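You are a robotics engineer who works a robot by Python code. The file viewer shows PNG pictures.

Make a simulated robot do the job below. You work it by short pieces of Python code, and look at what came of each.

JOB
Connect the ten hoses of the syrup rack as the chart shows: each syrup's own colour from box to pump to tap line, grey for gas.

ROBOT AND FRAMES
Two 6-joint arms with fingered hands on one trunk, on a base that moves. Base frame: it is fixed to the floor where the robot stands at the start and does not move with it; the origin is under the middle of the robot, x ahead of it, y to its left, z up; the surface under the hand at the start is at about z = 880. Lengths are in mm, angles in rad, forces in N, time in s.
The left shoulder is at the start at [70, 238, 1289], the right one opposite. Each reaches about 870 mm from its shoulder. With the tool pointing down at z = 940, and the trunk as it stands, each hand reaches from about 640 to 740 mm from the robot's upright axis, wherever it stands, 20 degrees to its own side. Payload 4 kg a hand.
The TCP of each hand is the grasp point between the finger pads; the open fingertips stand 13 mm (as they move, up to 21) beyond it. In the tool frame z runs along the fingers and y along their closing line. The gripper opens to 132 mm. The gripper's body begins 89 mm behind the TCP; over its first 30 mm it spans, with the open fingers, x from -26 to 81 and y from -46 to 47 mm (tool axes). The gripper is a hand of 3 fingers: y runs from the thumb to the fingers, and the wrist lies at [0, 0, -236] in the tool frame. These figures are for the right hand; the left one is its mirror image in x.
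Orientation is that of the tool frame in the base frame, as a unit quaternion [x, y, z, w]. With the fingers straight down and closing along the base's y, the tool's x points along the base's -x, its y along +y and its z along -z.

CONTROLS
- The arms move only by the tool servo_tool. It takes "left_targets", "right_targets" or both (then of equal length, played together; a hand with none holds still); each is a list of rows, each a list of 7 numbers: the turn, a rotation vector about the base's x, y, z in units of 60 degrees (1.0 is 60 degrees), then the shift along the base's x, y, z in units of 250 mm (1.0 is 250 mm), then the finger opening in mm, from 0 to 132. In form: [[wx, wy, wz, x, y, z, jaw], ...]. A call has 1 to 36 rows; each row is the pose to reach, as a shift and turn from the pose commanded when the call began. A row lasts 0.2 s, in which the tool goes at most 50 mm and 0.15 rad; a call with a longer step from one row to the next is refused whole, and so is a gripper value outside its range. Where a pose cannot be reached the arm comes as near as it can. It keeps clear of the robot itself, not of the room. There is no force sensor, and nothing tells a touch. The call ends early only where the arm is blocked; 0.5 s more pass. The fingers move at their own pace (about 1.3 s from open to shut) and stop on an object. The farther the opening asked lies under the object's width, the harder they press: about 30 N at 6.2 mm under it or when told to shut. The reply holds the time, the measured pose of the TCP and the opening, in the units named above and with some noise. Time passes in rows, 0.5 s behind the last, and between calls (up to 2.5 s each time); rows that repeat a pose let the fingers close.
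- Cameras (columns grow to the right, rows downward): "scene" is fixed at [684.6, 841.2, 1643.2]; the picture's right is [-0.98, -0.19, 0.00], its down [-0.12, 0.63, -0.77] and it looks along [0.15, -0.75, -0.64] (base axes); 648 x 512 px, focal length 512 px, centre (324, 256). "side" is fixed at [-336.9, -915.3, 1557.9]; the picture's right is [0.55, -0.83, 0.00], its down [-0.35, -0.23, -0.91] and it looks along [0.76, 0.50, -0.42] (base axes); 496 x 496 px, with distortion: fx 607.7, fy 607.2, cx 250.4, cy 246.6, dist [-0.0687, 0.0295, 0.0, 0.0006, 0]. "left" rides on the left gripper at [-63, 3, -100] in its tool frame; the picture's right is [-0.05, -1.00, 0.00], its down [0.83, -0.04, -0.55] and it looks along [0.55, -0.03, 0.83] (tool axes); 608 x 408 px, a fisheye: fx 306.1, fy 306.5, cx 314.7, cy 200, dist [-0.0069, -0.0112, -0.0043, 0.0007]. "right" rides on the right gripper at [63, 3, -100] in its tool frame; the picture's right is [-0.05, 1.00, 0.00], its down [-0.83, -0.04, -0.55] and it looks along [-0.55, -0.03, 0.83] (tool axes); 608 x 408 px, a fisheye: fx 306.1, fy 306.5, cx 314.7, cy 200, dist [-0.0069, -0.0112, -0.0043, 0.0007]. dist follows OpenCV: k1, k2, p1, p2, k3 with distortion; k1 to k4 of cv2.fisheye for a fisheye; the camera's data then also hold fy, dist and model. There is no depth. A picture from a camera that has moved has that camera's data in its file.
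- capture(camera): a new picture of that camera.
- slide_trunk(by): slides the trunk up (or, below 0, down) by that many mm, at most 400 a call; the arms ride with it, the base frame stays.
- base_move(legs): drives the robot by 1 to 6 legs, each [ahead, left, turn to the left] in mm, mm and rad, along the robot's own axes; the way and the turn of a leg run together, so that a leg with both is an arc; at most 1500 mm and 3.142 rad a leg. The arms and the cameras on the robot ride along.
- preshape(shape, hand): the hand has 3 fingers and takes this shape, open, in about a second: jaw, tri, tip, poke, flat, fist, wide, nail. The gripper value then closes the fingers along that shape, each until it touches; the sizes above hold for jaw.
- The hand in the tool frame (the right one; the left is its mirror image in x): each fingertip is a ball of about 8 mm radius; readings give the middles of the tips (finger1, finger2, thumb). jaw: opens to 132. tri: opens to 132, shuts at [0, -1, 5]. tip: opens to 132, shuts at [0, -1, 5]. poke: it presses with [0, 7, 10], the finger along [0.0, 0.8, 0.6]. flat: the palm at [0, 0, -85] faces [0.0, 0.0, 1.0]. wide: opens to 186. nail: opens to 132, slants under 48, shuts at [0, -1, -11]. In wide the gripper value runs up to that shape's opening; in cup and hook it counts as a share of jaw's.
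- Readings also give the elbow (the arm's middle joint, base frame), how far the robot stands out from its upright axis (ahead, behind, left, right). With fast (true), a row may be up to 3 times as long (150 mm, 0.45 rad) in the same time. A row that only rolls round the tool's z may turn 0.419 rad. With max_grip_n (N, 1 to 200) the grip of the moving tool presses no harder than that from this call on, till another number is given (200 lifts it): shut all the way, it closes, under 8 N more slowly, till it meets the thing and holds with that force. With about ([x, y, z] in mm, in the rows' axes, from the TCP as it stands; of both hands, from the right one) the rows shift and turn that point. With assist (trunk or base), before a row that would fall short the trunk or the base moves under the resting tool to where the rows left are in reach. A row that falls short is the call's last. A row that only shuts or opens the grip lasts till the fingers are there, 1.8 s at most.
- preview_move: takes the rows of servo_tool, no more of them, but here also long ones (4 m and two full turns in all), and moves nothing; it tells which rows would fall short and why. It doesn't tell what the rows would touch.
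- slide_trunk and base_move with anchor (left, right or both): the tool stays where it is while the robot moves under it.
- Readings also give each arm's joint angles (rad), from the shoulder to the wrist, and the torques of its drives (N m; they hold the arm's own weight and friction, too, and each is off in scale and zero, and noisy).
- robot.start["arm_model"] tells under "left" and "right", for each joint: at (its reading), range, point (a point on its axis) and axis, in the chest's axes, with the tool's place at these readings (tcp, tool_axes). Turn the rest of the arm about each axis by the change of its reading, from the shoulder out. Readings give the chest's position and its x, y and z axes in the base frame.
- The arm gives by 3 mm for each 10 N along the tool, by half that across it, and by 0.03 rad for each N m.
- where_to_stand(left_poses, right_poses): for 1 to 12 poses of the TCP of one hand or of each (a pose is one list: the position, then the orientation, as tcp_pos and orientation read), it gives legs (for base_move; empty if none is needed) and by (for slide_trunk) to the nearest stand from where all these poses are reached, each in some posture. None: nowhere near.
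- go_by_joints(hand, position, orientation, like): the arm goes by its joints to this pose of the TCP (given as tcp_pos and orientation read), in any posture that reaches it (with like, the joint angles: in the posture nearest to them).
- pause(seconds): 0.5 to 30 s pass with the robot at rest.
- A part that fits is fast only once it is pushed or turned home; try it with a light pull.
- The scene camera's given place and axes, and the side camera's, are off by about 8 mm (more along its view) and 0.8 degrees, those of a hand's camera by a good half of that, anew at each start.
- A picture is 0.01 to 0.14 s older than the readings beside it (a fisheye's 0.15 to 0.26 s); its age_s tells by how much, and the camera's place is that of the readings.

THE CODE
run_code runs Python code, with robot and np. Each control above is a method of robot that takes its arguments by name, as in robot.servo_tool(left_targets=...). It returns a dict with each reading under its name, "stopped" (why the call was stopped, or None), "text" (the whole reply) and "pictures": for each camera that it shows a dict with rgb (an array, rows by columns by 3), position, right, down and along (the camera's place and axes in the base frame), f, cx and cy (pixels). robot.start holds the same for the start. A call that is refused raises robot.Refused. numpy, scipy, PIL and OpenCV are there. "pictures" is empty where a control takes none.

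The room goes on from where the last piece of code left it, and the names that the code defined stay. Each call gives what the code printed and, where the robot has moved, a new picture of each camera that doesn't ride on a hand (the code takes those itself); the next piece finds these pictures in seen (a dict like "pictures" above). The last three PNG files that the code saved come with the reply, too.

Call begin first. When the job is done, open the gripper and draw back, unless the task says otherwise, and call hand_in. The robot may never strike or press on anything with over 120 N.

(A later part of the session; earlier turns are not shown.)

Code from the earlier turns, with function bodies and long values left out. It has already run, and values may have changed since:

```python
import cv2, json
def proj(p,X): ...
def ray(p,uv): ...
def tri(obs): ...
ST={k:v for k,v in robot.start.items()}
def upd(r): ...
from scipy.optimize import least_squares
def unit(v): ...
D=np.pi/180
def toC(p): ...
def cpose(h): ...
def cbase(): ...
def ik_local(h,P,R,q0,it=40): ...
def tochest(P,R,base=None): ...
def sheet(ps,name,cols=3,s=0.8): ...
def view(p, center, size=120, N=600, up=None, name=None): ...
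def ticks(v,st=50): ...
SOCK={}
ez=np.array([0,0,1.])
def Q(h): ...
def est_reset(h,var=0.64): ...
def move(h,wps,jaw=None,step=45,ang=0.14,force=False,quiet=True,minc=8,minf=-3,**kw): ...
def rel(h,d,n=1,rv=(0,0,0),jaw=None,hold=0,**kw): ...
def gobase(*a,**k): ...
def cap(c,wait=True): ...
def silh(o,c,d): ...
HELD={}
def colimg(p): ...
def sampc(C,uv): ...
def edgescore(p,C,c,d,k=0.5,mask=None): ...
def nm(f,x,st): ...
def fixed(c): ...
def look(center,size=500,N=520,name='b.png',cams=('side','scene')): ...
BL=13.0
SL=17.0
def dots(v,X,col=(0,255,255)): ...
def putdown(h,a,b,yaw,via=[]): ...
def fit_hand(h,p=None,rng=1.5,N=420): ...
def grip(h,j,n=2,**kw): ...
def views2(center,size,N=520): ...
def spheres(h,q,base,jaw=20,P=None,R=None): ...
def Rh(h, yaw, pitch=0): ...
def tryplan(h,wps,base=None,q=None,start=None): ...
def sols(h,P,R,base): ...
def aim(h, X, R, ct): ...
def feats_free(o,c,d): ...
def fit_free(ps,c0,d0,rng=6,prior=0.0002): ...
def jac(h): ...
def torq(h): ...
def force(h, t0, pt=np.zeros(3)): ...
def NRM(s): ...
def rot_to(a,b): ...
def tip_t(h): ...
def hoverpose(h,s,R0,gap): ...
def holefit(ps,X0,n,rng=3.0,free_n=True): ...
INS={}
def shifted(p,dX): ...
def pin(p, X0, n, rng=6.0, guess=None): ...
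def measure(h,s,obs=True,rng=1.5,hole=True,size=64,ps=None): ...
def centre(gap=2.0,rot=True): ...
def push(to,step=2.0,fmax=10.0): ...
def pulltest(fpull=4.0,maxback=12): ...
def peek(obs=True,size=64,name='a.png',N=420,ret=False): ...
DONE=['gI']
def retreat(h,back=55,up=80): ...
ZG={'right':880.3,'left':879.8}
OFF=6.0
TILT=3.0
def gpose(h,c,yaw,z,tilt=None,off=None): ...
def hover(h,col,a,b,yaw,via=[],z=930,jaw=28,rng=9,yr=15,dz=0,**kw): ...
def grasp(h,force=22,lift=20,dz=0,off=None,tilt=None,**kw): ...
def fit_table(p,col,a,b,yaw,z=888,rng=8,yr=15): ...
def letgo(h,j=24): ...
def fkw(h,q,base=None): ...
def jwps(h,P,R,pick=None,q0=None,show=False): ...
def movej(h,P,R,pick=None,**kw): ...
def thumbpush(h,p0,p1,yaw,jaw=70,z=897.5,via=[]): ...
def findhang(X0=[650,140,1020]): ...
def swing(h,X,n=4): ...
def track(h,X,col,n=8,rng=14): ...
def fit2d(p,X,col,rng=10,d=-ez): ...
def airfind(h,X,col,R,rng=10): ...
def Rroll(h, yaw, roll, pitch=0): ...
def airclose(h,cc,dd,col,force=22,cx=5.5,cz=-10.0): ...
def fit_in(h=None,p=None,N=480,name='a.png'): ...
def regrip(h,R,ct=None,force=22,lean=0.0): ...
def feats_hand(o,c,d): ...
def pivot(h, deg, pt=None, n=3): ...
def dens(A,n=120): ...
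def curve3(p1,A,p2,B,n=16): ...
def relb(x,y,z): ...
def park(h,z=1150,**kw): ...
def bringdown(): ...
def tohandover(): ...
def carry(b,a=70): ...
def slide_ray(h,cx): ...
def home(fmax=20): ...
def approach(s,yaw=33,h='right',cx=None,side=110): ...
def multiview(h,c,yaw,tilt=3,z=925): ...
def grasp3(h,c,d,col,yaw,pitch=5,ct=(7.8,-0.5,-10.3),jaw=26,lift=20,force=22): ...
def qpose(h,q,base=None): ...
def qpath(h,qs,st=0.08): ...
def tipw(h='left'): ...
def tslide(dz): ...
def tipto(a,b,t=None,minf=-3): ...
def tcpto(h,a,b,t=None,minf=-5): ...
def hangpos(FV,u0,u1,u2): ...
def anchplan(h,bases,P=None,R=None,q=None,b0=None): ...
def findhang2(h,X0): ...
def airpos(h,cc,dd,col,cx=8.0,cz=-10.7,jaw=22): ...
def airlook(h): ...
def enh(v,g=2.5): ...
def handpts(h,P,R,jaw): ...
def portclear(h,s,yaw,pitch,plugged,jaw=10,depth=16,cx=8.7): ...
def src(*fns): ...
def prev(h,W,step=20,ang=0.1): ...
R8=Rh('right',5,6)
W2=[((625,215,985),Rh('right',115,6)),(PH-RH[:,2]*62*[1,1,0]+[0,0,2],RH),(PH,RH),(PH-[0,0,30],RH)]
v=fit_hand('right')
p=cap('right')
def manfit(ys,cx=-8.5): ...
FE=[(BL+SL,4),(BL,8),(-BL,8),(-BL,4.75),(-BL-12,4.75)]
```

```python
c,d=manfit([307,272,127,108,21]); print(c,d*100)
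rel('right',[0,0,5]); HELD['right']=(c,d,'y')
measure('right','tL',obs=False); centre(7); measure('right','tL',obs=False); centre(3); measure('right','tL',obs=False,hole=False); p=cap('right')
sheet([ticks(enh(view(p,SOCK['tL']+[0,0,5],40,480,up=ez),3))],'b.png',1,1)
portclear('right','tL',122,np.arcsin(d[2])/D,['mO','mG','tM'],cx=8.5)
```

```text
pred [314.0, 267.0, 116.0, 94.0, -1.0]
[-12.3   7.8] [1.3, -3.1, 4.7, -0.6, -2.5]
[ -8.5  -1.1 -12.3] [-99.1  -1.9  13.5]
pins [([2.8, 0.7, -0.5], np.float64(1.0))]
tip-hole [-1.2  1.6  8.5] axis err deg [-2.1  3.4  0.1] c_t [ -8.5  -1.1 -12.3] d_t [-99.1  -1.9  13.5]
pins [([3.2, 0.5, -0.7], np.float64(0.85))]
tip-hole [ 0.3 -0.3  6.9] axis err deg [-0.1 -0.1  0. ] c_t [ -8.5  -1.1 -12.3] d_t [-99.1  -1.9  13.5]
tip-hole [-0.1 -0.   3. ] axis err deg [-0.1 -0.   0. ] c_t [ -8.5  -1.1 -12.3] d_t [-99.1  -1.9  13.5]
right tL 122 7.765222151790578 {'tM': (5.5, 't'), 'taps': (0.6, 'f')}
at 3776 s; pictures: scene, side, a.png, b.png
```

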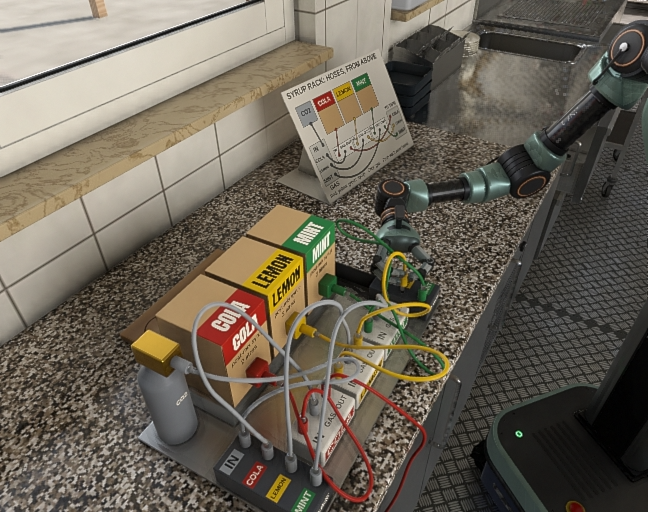

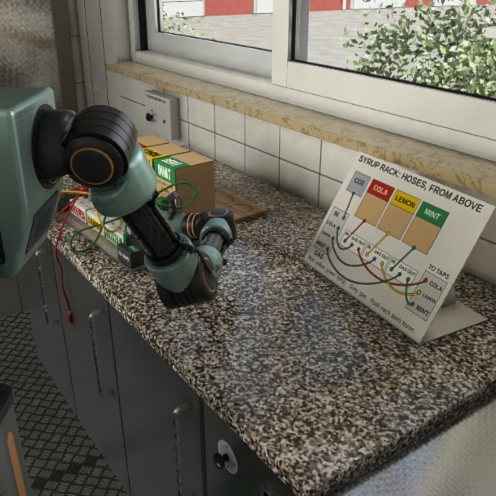

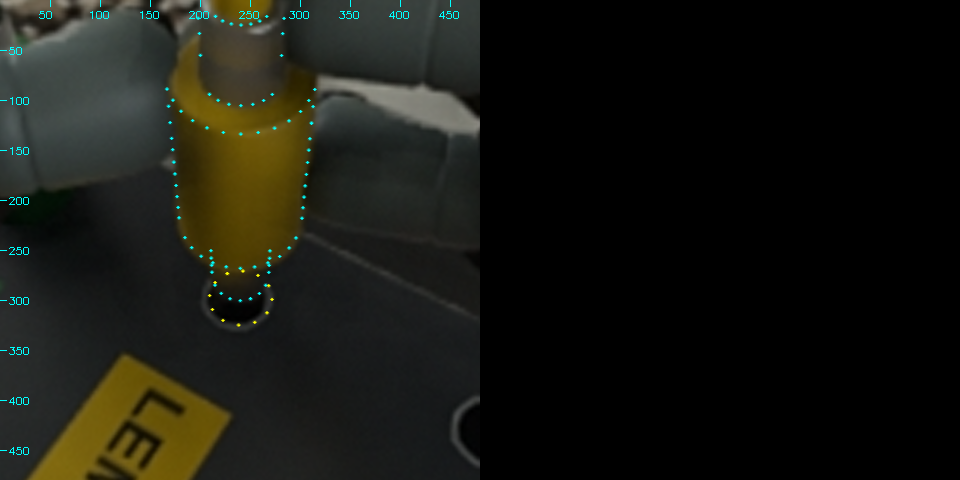

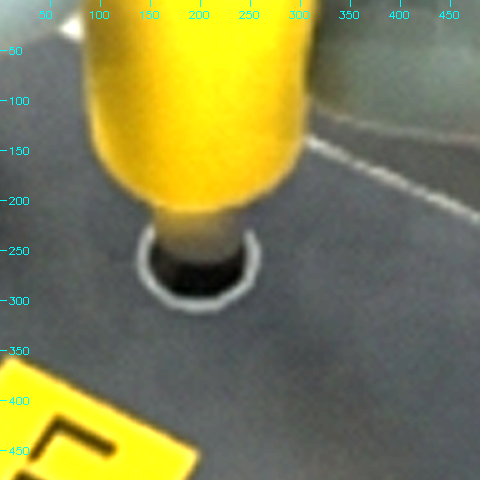

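```python
push(12,1.5,7); v=fit_in(name=None); p=cap('right'); sheet([v,enh(view(p,SOCK['tL']+[0,0,12],64,480,up=ez),2.5)],'a.png',2,1)
```

```text
-1.5/-1.3 F-0.5 lat[0, -1, 0] | 0.0/0.2 F0.2 lat[0, 1, 0] | 1.5/0.6 F0.4 lat[0, 1, 0] | 3.0/2.7 F0.8 lat[0, 1, 0] | 4.5/3.4 F0.8 lat[0, 1, 0] | 6.0/4.7 F1.0 lat[1, -1, 0] | 7.5/3.6 F2.9 lat[0, 0, 0] | 9.0/6.6 F4.8 lat[0, 1, 0] | 10.5/8.5 F3.8 lat[0, 1, 0] | 12.0/10.7 F3.3 lat[1, 0, 0]
depth 10.1 lean away -1.1 left -3.3 off -0.3 -1.2 score 0.61 c_t [ -8.2  -1.2 -13. ] d_t [-98.5  -7.5  15.2]
at 3783 s; pictures: scene, side, a.png
```

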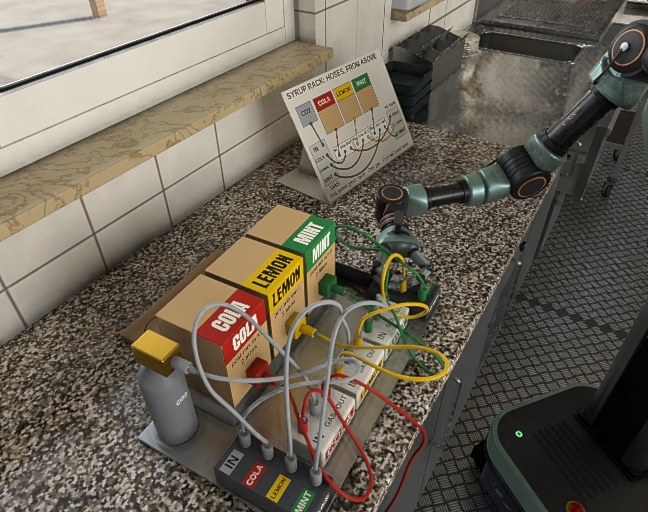

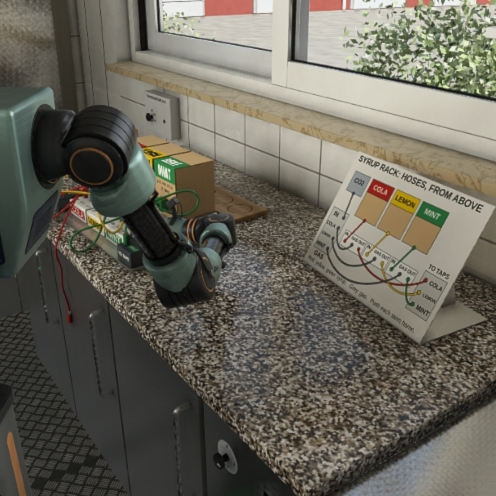

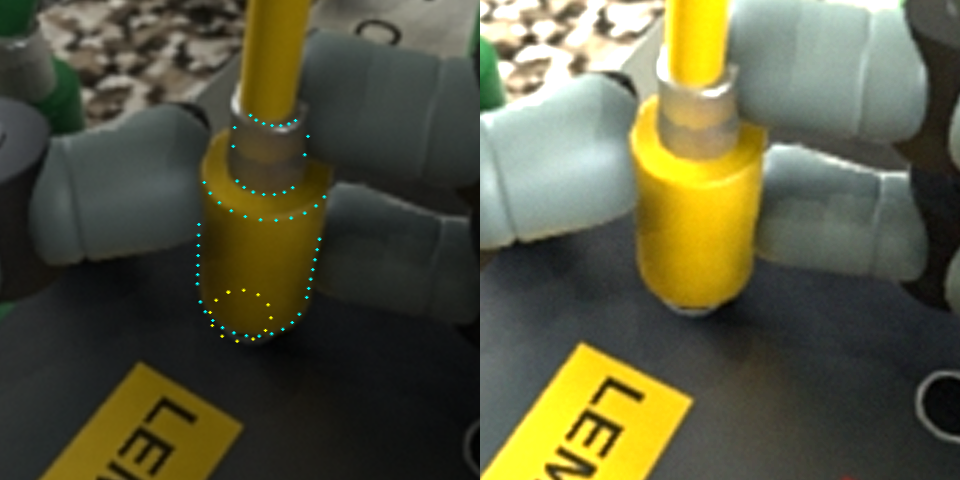

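```python
push(29,1.5,20); v=fit_in(name=None); p=cap('right'); sheet([v,enh(view(p,SOCK['tL']+[0,0,12],64,480,up=ez),2.5)],'a.png',2,1); print(ST['right_finger_gap'])
```

```text
13.5/10.4 F5.2 lat[1, 1, 0] | 15.0/13.0 F7.0 lat[1, 1, 0] | 16.5/12.5 F9.3 lat[1, 1, 0] | 18.0/13.9 F10.4 lat[1, -1, 0] | 19.5/14.0 F11.1 lat[1, 0, 0] | 21.0/13.2 F13.0 lat[1, 1, 0] | 22.5/17.4 F10.3 lat[0, 0, 0] | 24.0/16.8 F11.4 lat[0, 1, 0] | 25.5/16.9 F13.6 lat[0, 1, 0] | 27.0/17.0 F15.4 lat[0, 1, 0] | 28.5/17.2 F17.1 lat[-1, -1, 0] | 29.0/18.1 F19.3 lat[0, 2, 0]
depth 15.1 lean away -1.1 left -0.6 off -0.1 -0.6 score 0.65 c_t [ -5.4  -0.7 -15.2] d_t [-98.8  -3.7  15.2]
6.5
at 3790 s; pictures: scene, side, a.png
```

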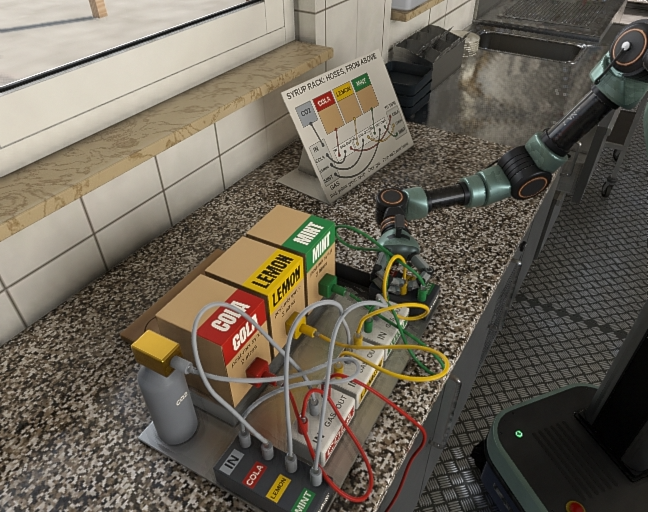

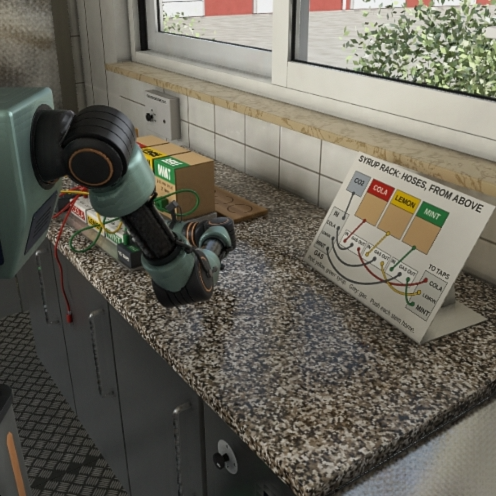

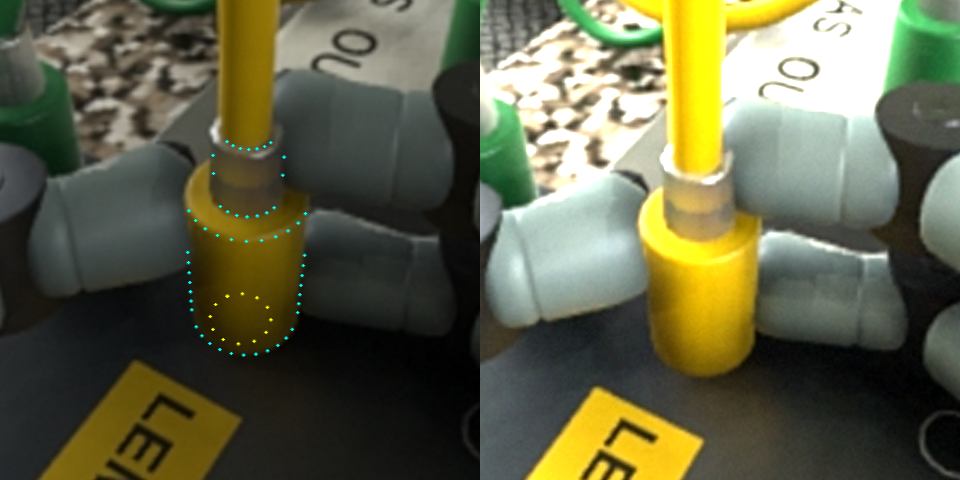

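```python
pulltest(4,18); v=fit_in(name=None); p=cap('right'); sheet([v,enh(view(p,SOCK['tL']+[0,0,12],64,480,up=ez),2.5)],'a.png',2,1); print(ST['right_finger_gap'])
```

```text
pull 27.0/17.9 F15.7 | 25.0/17.8 F12.1 | 23.0/17.6 F8.3 | 21.0/18.9 F6.1 | 19.0/18.7 F2.5 | 18.0/18.6 F0.3 | 17.0/18.4 F-2.3 | 16.0/17.6 F-3.6 | 15.0/17.4 F-4.8
depth 16.5 lean away -1.6 left -1.5 off -0.3 -1.1 score 0.62 c_t [ -7.4  -1.  -13.8] d_t [-98.6  -4.3  16.3]
6.2
at 3794 s; pictures: scene, side, a.png
```

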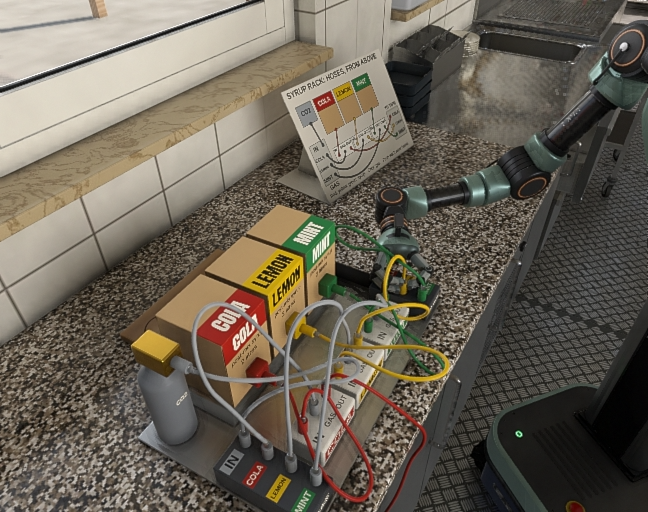

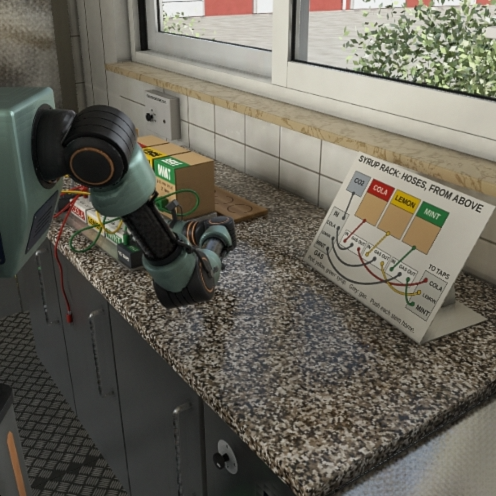

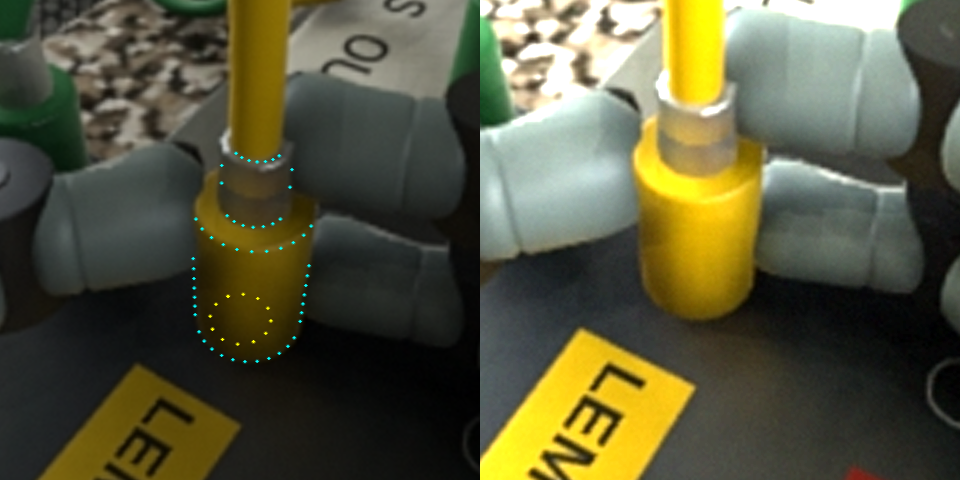

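```python
letgo('right',22)
retreat('right',back=70,up=5)
DONE.append('tL'); HELD.pop('right')
p=cap('right')
sheet([enh(view(p,SOCK['tL']+[-15,0,15],110,520,up=ez),2),view(p,np.array([620,320,990.]),300,520,up=ez)],'a.png',2,1)
VV=[ticks(v) for v in views2((640,330,1010),420,520)]
sheet(VV,'b.png',2,1)
print(cpose('right')[0],np.round(Q('right'),2).tolist())
```

```text
[654.8 232.6 970.6] [0.22, 0.54, 0.0, 1.25, 1.97, -1.38, -0.05]
at 3799 s; pictures: scene, side, a.png, b.png
```

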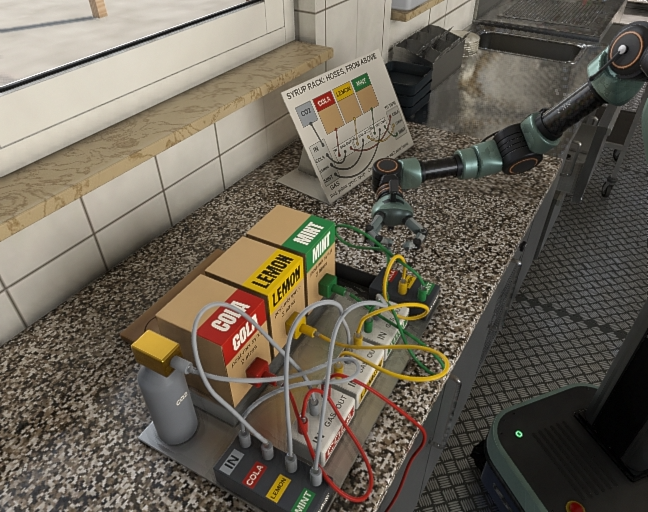

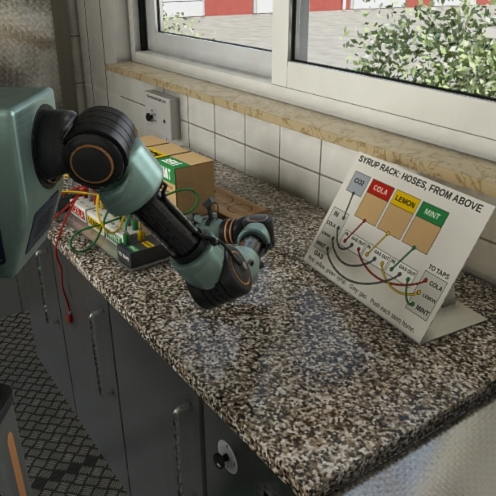

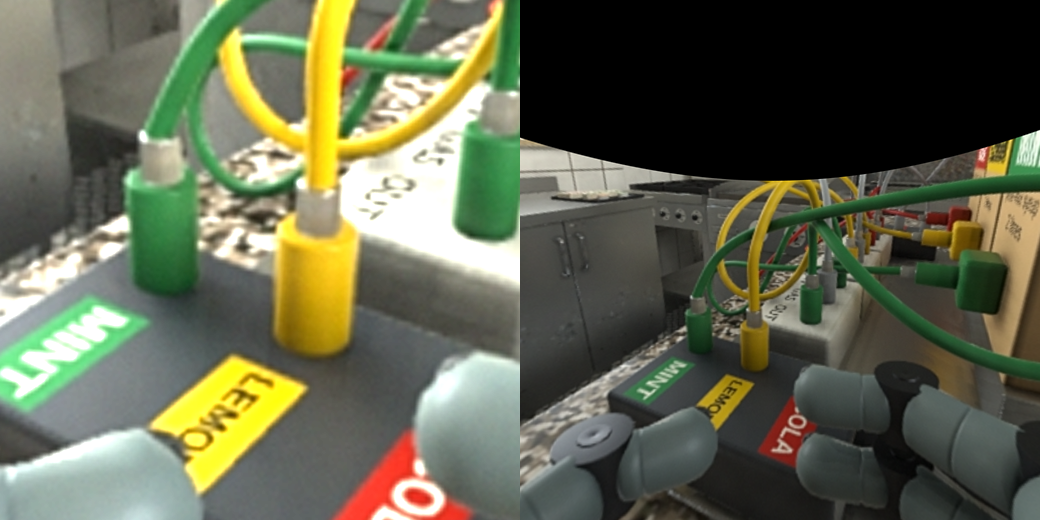

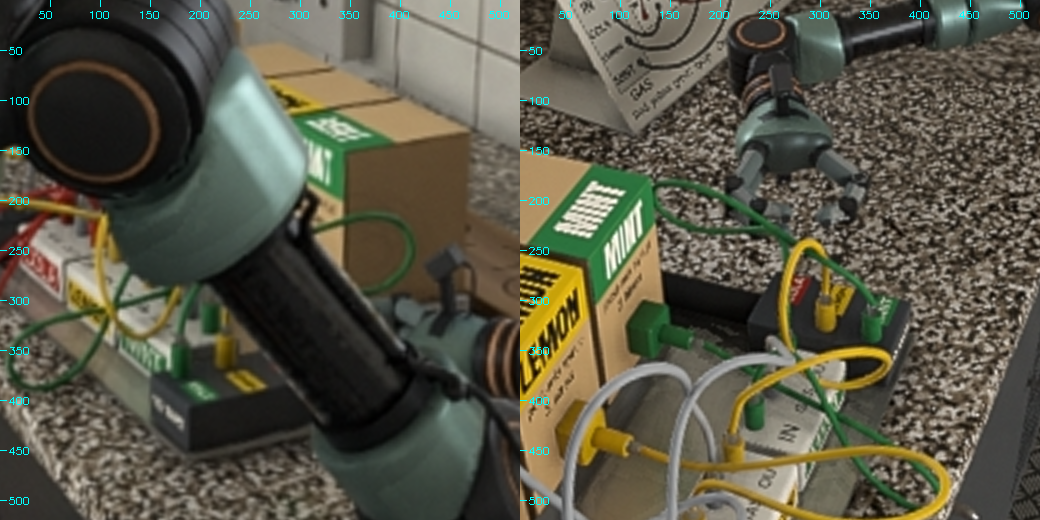

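```python
X,e=tri([(VV[0],(412,250)),(VV[1],(133,200))]); print('green tip',X,e)
move('right',[((650,185,1000),Rh('right',112,6))],step=15,ang=0.08); pa=cap('right')
move('right',[((600,175,1010),Rh('right',100,6))],step=15,ang=0.08); pb=cap('right')
GV=[ticks(view(q,np.array([680,310,1000.]),260,520,up=ez)) for q in(pa,pb,fixed('scene'))]; sheet(GV,'a.png',3,1)
```

```text
green tip [ 767.4  300.4 1010. ] [array([ 2.9, -2.7]), array([2.4, 3. ])]
at 3803 s; pictures: scene, side, a.png
```

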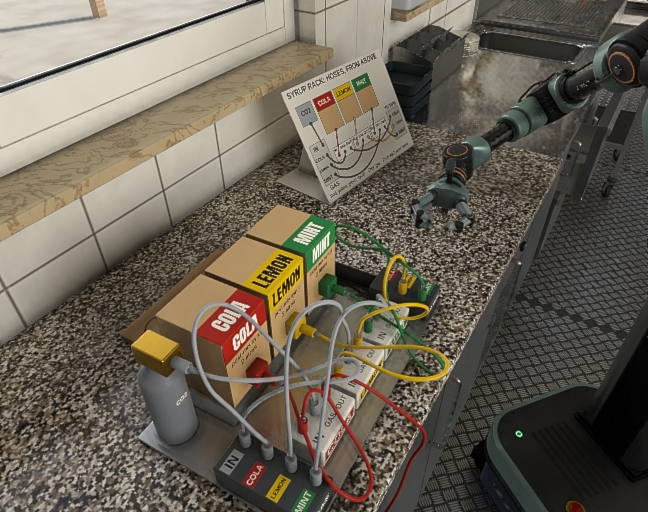

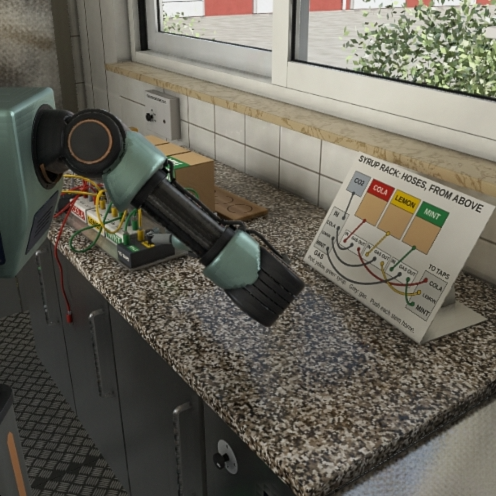

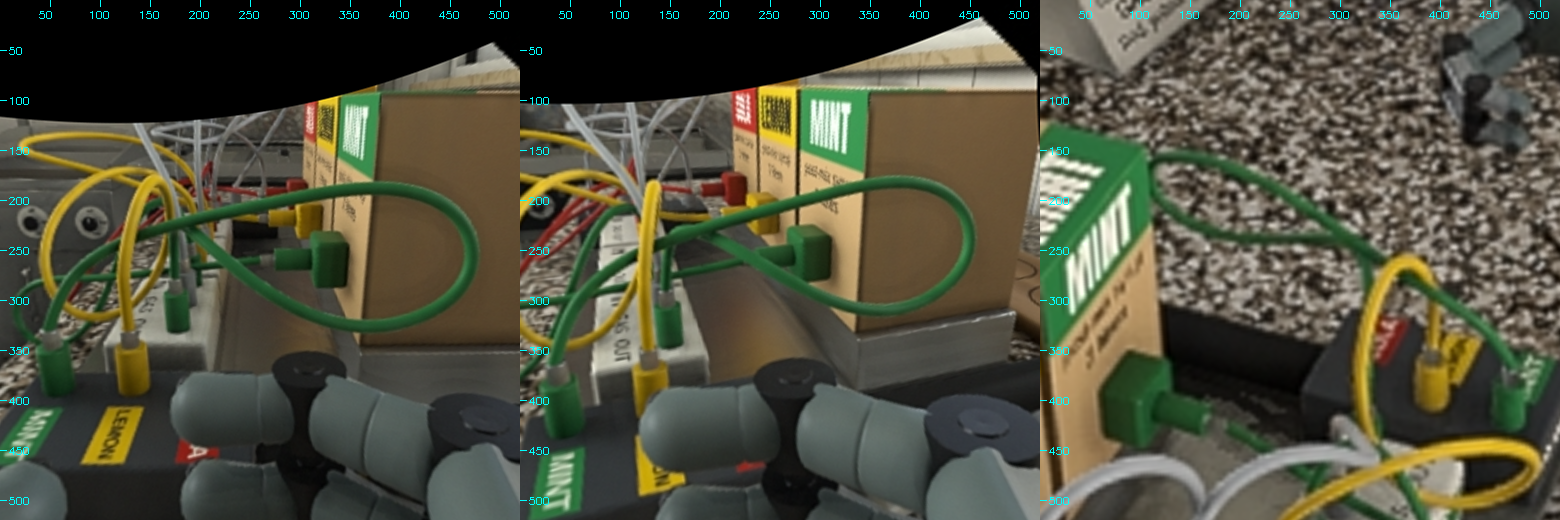

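```python
move('right',[((560,185,1020),Rh('right',95,6))],step=15,ang=0.08)
gobase(10,-100,0.9,anchor='right')
tslide(1455-cbase()[3])
QC=[-0.07,0.32,0,1.78,1.5,-0.59,0.4]
move('right',qpath('right',[QC]),jaw=30); print(cpose('right')[0])
for bb in([-105,140,0.575],[-150,390,0.25],[-150,644,-0.075],[-140,880,-0.4]):
    gobase(*bb); print(cpose('right')[0])
XH=np.array([497,589,598.])
P=aim('right',XH,R8,[-8,-1,110]); BL1=np.array([-45,915,-0.4,1020.]); q,ok=ik_local('right',*tochest(P,R8,BL1),np.array([0,-0.05,0,1.5,1.5,-0.5,0])); print(ok,np.round(q,2).tolist())
move('right',qpath('right',[q]))
tslide(-220); tslide(1020-cbase()[3])
gobase(*BL1[:3])
print(cbase(),cpose('right')[0],cpose('left')[0])
p=cap('right'); 
sheet([ticks(view(p,XH,110,520,up=ez)),view(p,XH+[0,0,40],420,520,up=ez)],'a.png',2,1)
```

```text
base [  13.7 -100.9] 0.904 1310
[ 529.7  244.8 1139.1]
base [-102.6  137.1] 0.584 1454
[ 495.3  302.4 1139.3]
base [-148.5  383.7] 0.243 1454
[ 472.4  343.  1140.3]
base [-150.9  642. ] -0.076 1455
[ 424.2  409.4 1139.3]
base [-138.7  879.5] -0.399 1454
[ 332.1  472.9 1139.2]
True [-0.28, 0.05, 0.0, 1.74, 1.59, -0.48, -0.02]
base [-47.1 917.1] -0.402 1021
[ -47.   917.2   -0.4 1021.2] [385.9 579.9 616. ] [ 282.5 1268.1  358. ]
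at 3836 s; pictures: scene, side, a.png
```

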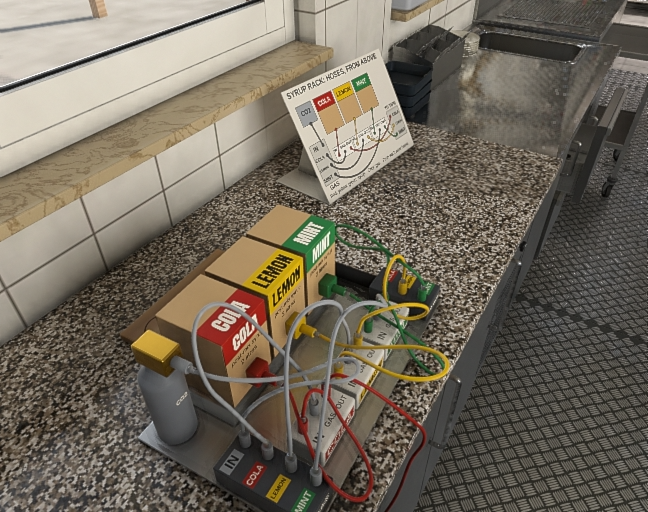

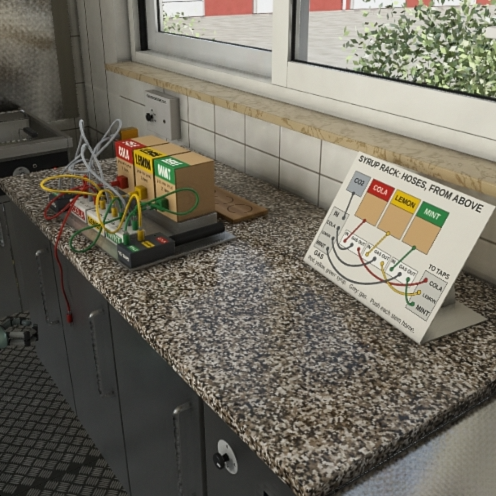

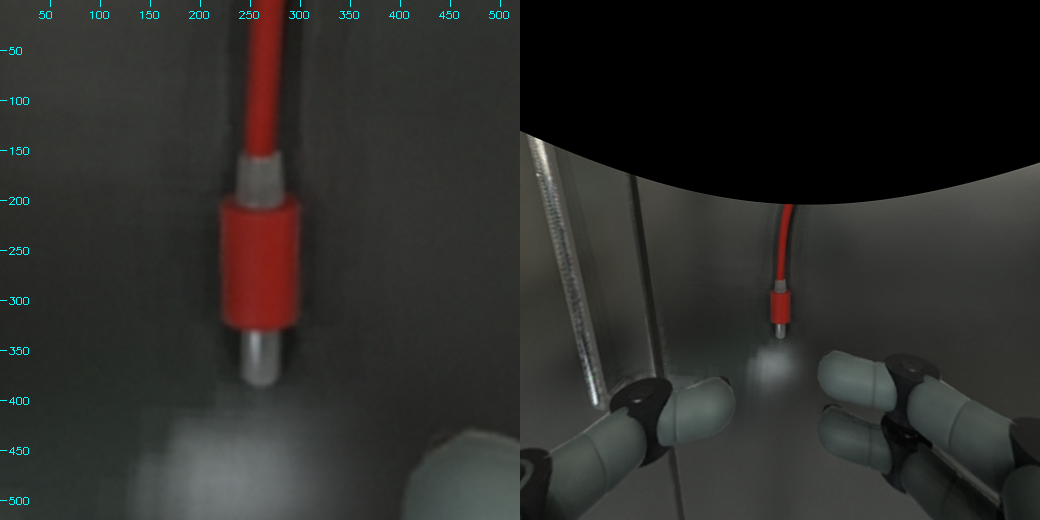

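```python
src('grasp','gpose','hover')
OB=[p]
for ctt in([(-5,20,55),(-30,-35,50),(-25,-80,55)]):
    move('right',[(aim('right',XH,R8,ctt),R8)],step=20); OB.append(cap('right'))
cr,dr,vs=fit_free(OB,XH,-ez,rng=4.5,prior=0.00005); print(cr,dr*100); sheet(vs,'a.png',4,1)
```

```text
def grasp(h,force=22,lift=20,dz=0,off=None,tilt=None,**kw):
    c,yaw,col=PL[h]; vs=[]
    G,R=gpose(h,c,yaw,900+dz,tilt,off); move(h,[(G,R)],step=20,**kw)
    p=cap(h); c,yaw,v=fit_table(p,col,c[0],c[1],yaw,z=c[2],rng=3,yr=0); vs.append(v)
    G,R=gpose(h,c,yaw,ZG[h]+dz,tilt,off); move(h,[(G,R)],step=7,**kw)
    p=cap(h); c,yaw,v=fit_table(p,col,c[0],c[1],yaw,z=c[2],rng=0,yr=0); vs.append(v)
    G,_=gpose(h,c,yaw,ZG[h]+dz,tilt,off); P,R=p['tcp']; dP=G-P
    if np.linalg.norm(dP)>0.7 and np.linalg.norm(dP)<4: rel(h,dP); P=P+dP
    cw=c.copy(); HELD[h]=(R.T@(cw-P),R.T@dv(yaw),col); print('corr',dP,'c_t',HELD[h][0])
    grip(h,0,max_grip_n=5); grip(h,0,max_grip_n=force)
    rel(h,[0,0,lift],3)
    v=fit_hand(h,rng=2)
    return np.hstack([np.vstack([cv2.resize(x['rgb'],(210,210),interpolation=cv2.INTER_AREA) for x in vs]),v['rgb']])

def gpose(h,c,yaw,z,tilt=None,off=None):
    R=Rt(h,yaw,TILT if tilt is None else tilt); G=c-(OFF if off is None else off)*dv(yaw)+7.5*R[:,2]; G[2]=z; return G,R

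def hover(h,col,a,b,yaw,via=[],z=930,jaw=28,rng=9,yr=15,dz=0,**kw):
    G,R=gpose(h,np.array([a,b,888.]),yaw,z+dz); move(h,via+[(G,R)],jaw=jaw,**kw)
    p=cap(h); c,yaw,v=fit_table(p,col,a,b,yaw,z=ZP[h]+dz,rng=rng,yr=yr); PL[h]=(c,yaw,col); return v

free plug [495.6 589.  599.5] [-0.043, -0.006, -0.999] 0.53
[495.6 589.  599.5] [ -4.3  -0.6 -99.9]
at 3841 s; pictures: scene, side, a.png
```

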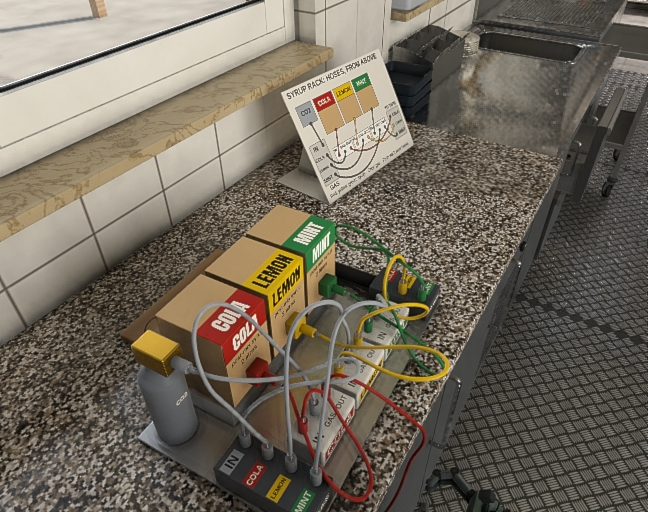

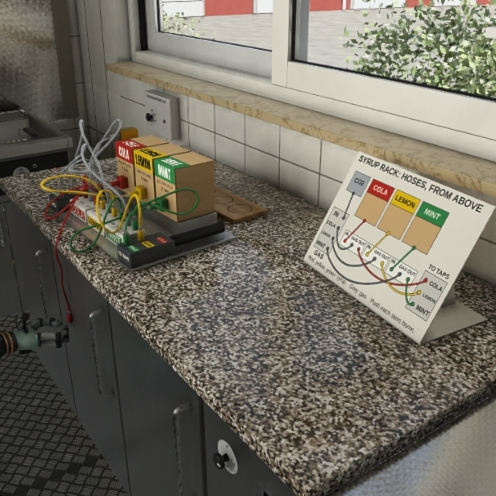

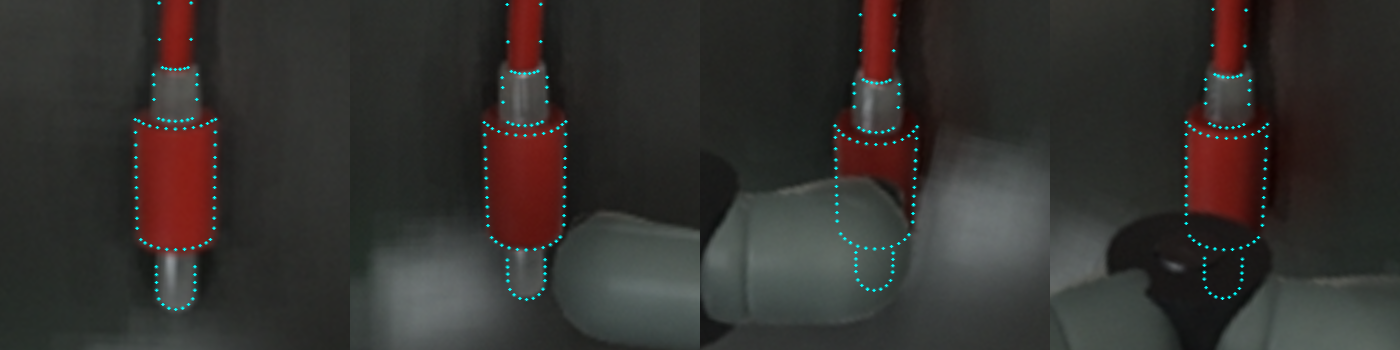

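```python
print(ZG,TILT,OFF); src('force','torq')
Rg=Rh('right',0.5,4)
move('right',[(aim('right',cr,Rg,[-8.5,-1,45]),Rg),(aim('right',cr,Rg,[-8.5,-1,15]),Rg)],step=20,jaw=26)
move('right',[(aim('right',cr,Rg,[-8.5,-1,-1]),Rg)],step=8,jaw=26,minf=-6)
p=cap('right'); uv,sc=fit2d(p,cr,'r',2.5,d=-ez); v=ray(p,uv); X=p['position']+v*((cr-p['position'])@v); P,R_=p['tcp']; cc=R_.T@(X-P); print(X,cc,sc)
dt=cc-np.array([-8.5,-1,cc[2]]); rel('right',R_@dt); cc=cc-dt; grip('right',22,3)
print([ (R_.T@(toC(np.array(t))-cpose('right')[0])).round(1).tolist() for t in (ST['right_fingertips'].values() if isinstance(ST['right_fingertips'],dict) else ST['right_fingertips'])])
HELD['right']=(cc,R_.T@(-ez),'r'); airlook('right');
```

```text
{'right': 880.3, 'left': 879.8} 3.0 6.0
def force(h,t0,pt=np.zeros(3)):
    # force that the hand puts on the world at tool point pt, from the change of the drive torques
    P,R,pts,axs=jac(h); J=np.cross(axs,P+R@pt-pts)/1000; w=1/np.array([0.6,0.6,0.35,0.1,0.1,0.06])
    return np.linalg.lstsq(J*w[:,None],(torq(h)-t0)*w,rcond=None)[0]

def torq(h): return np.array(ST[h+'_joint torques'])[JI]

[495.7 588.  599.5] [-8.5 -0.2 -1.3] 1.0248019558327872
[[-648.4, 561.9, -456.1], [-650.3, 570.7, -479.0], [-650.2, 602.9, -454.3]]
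at 3848 s; pictures: scene, side, b.png
```

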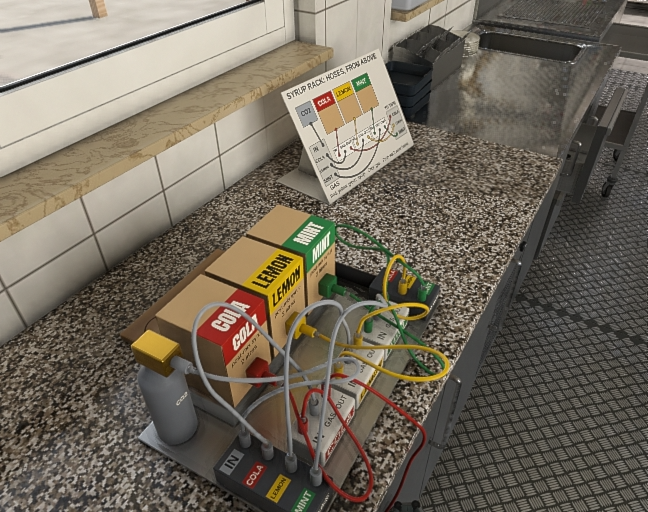

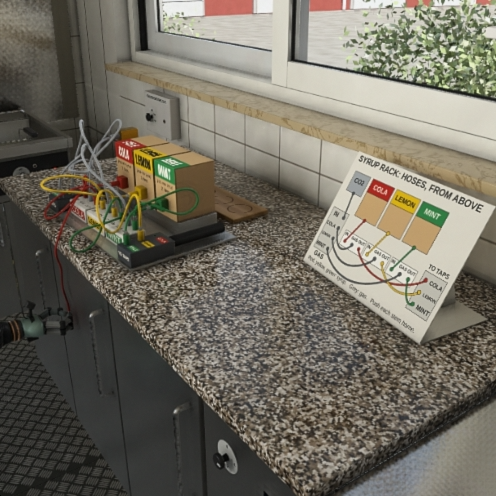

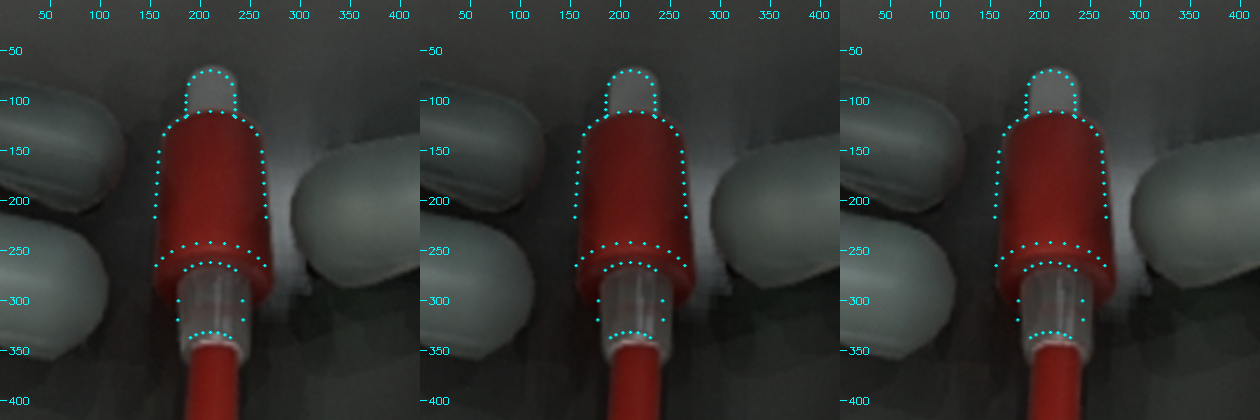

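```python
print(ST['right_fingertips'])
P0,R_=cpose('right'); rel('right',R_[:,2]*1.0); t0=torq('right'); tot=1.0; out=[]
while tot<10:
    rel('right',R_[:,2]*1.0); tot+=1; F=force('right',t0); out.append((tot,round((cpose('right')[0]-P0)@R_[:,2],1),round(F[0],1)))
    if F[0]>3.0: break
print(out)
cc2=cc-np.array([0,0,np.mean([(cpose('right')[0]-P0)@R_[:,2]])]); HELD['right']=(cc2,R_.T@(-ez),'r'); print(cc2); airlook('right');
```

```text
[[12.1, 18.9, -10.6], [-12.4, 18.5, -10.2], [0.0, -20.0, -11.8]]
[(2.0, np.float64(1.6), np.float64(-4.1)), (3.0, np.float64(1.5), np.float64(0.3)), (4.0, np.float64(1.9), np.float64(-0.5)), (5.0, np.float64(3.7), np.float64(-1.5)), (6.0, np.float64(4.8), np.float64(-1.6)), (7.0, np.float64(5.2), np.float64(-0.1)), (8.0, np.float64(6.3), np.float64(-0.3)), (9.0, np.float64(6.2), np.float64(-1.0)), (10.0, np.float64(6.3), np.float64(1.0))]
[-8.5 -1.  -7.6]
at 3855 s; pictures: scene, side, b.png
```

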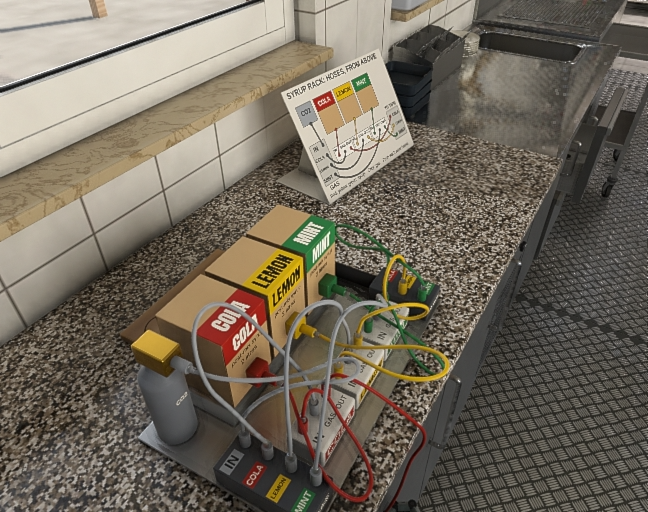

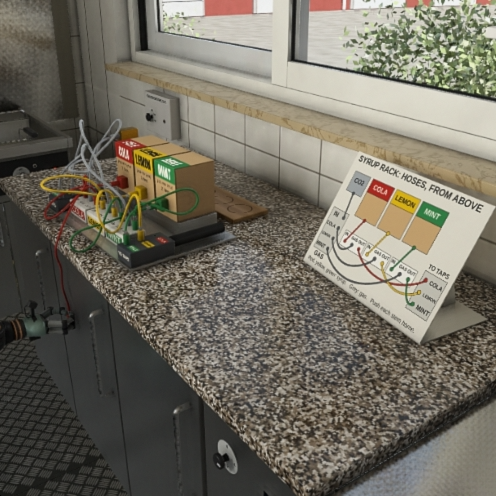

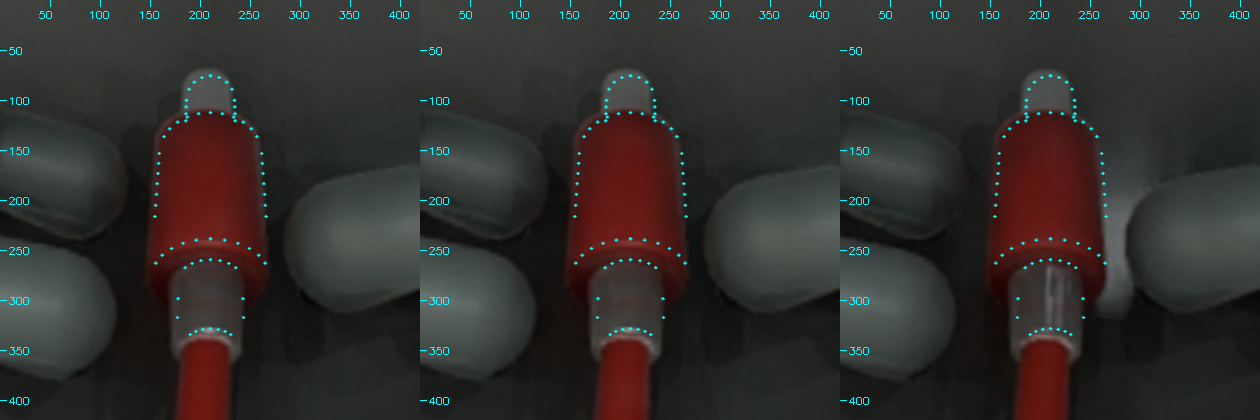

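```python
grip('right',0,max_grip_n=5); g1=ST['right_finger_gap']; print(g1)
if 8<g1<13.5:
    grip('right',0,max_grip_n=22); print(ST['right_finger_gap'])
    rel('right',[-24,0,4],3); est_reset('right')
HELD['right']=(np.array([-8.5,-1,-10.]),HELD['right'][1],'r')
v2=fit_hand('right',rng=2); print(ST['right_finger_gap']); sheet([v2],'a.png',1,1)
```

```text
12.3
9.5
right held c [ -6.5  -1.1 -10.2] yaw -3.9 pitch 3.4 shift [-2.   0.4 -4.   0.4] score 0.54 y [10.4, 12.1, -14.0]
8.8
at 3858 s; pictures: scene, side, a.png
```

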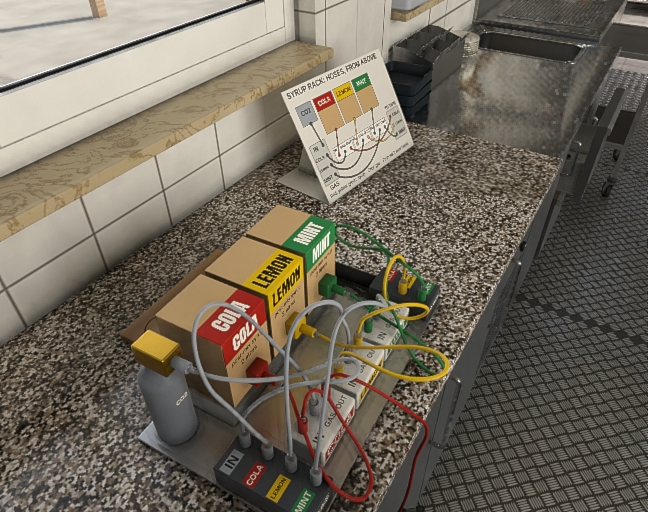

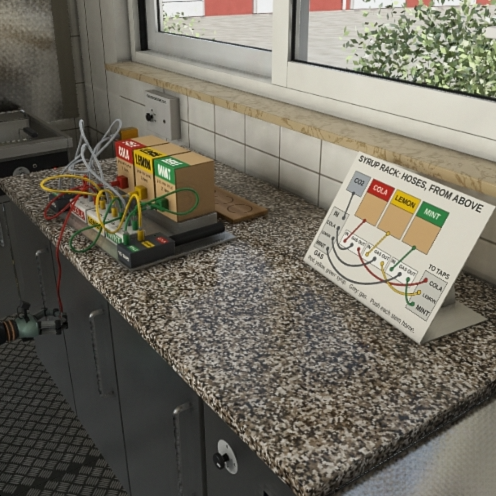

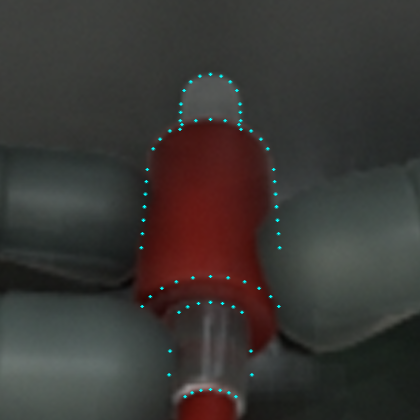

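```python
print(ST['right_fingertips'],ST['right_finger_gap'])
upd(robot.pause(seconds=4)); print(ST['right_fingertips'],ST['right_finger_gap'])
v3=fit_hand('right',rng=1.5); sheet([v2,v3],'a.png',2,1)
```

```text
[[12.2, 10.4, -11.9], [-11.4, 12.1, -11.5], [0.1, -14.0, -12.8]] 8.8
[[12.2, 10.4, -11.9], [-11.4, 12.1, -11.5], [0.1, -14.0, -12.8]] 8.8
right held c [ -6.8  -1.1 -10.1] yaw -3.9 pitch 3.7 shift [ 0.3 -0.   0.  -0.3] score 0.54 y [10.4, 12.1, -14.0]
at 3863 s; pictures: scene, side, a.png
```

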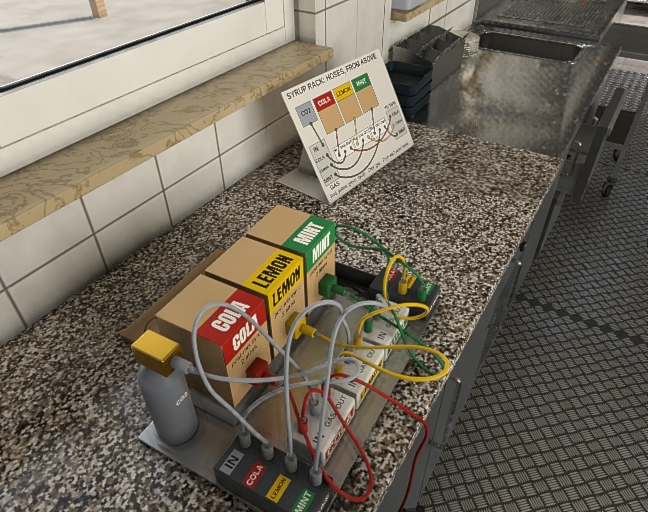

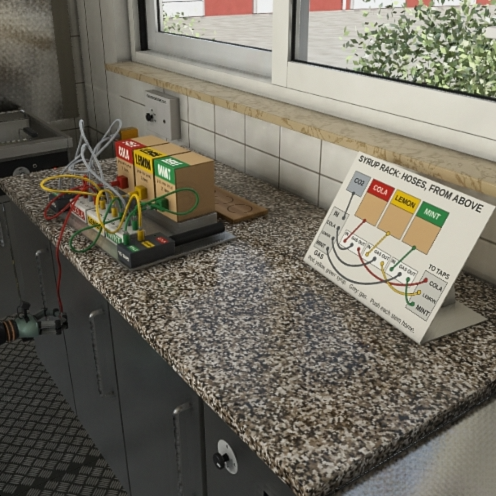

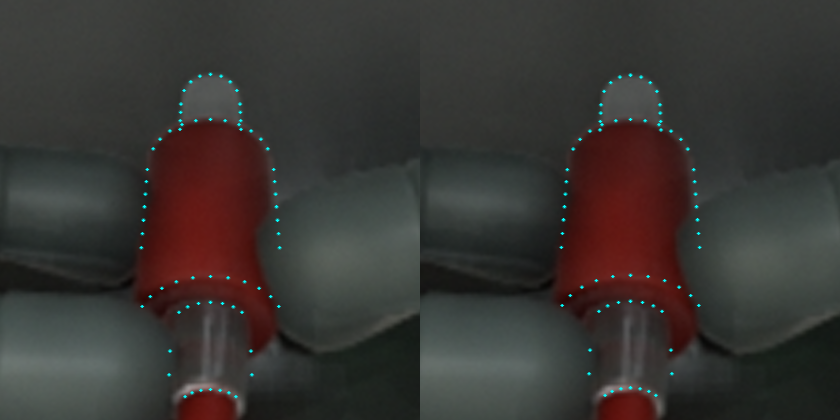

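```python
HELD['right']=(np.array([-7.8,-1.1,-9.0]),HELD['right'][1],'r')
W=[((450,595,640),Rh('right',10,5)),((425,615,700),Rh('right',26,5))]
tryplan('right',W); move('right',W,step=15,minf=3)
print(np.round(Q('right'),2).tolist(),ST['right_finger_gap'])
gobase(-115,917,-0.4); tslide(200)
print(cpose('right')[0],ST['right_finger_gap'])
V1=views2((480,570,950),560,480)
tslide(200); print(cpose('right')[0],ST['right_finger_gap'])
sheet(V1+views2((480,570,1020),560,480),'b.png',4,0.85)
p=cap('right'); sheet([view(p,np.array([560,560,1000.]),380,560,up=ez)],'a.png',1,1)
```

```text
right margin 0.33 jump 0.18 [-0.06, 0.12, 0.0, 1.78, 1.44, -0.86, 0.28] [(109.5, 'hand2', 'cam'), (36.5, 'doors', 'finger')]
[-0.07, 0.11, 0.0, 1.8, 1.42, -0.86, 0.29] 8.6
base [-114.1  916.4] -0.397 1022
[358.  616.5 898.3] 8.6
[ 357.4  616.4 1100.5] 8.6
at 3874 s; pictures: scene, side, b.png, a.png
```

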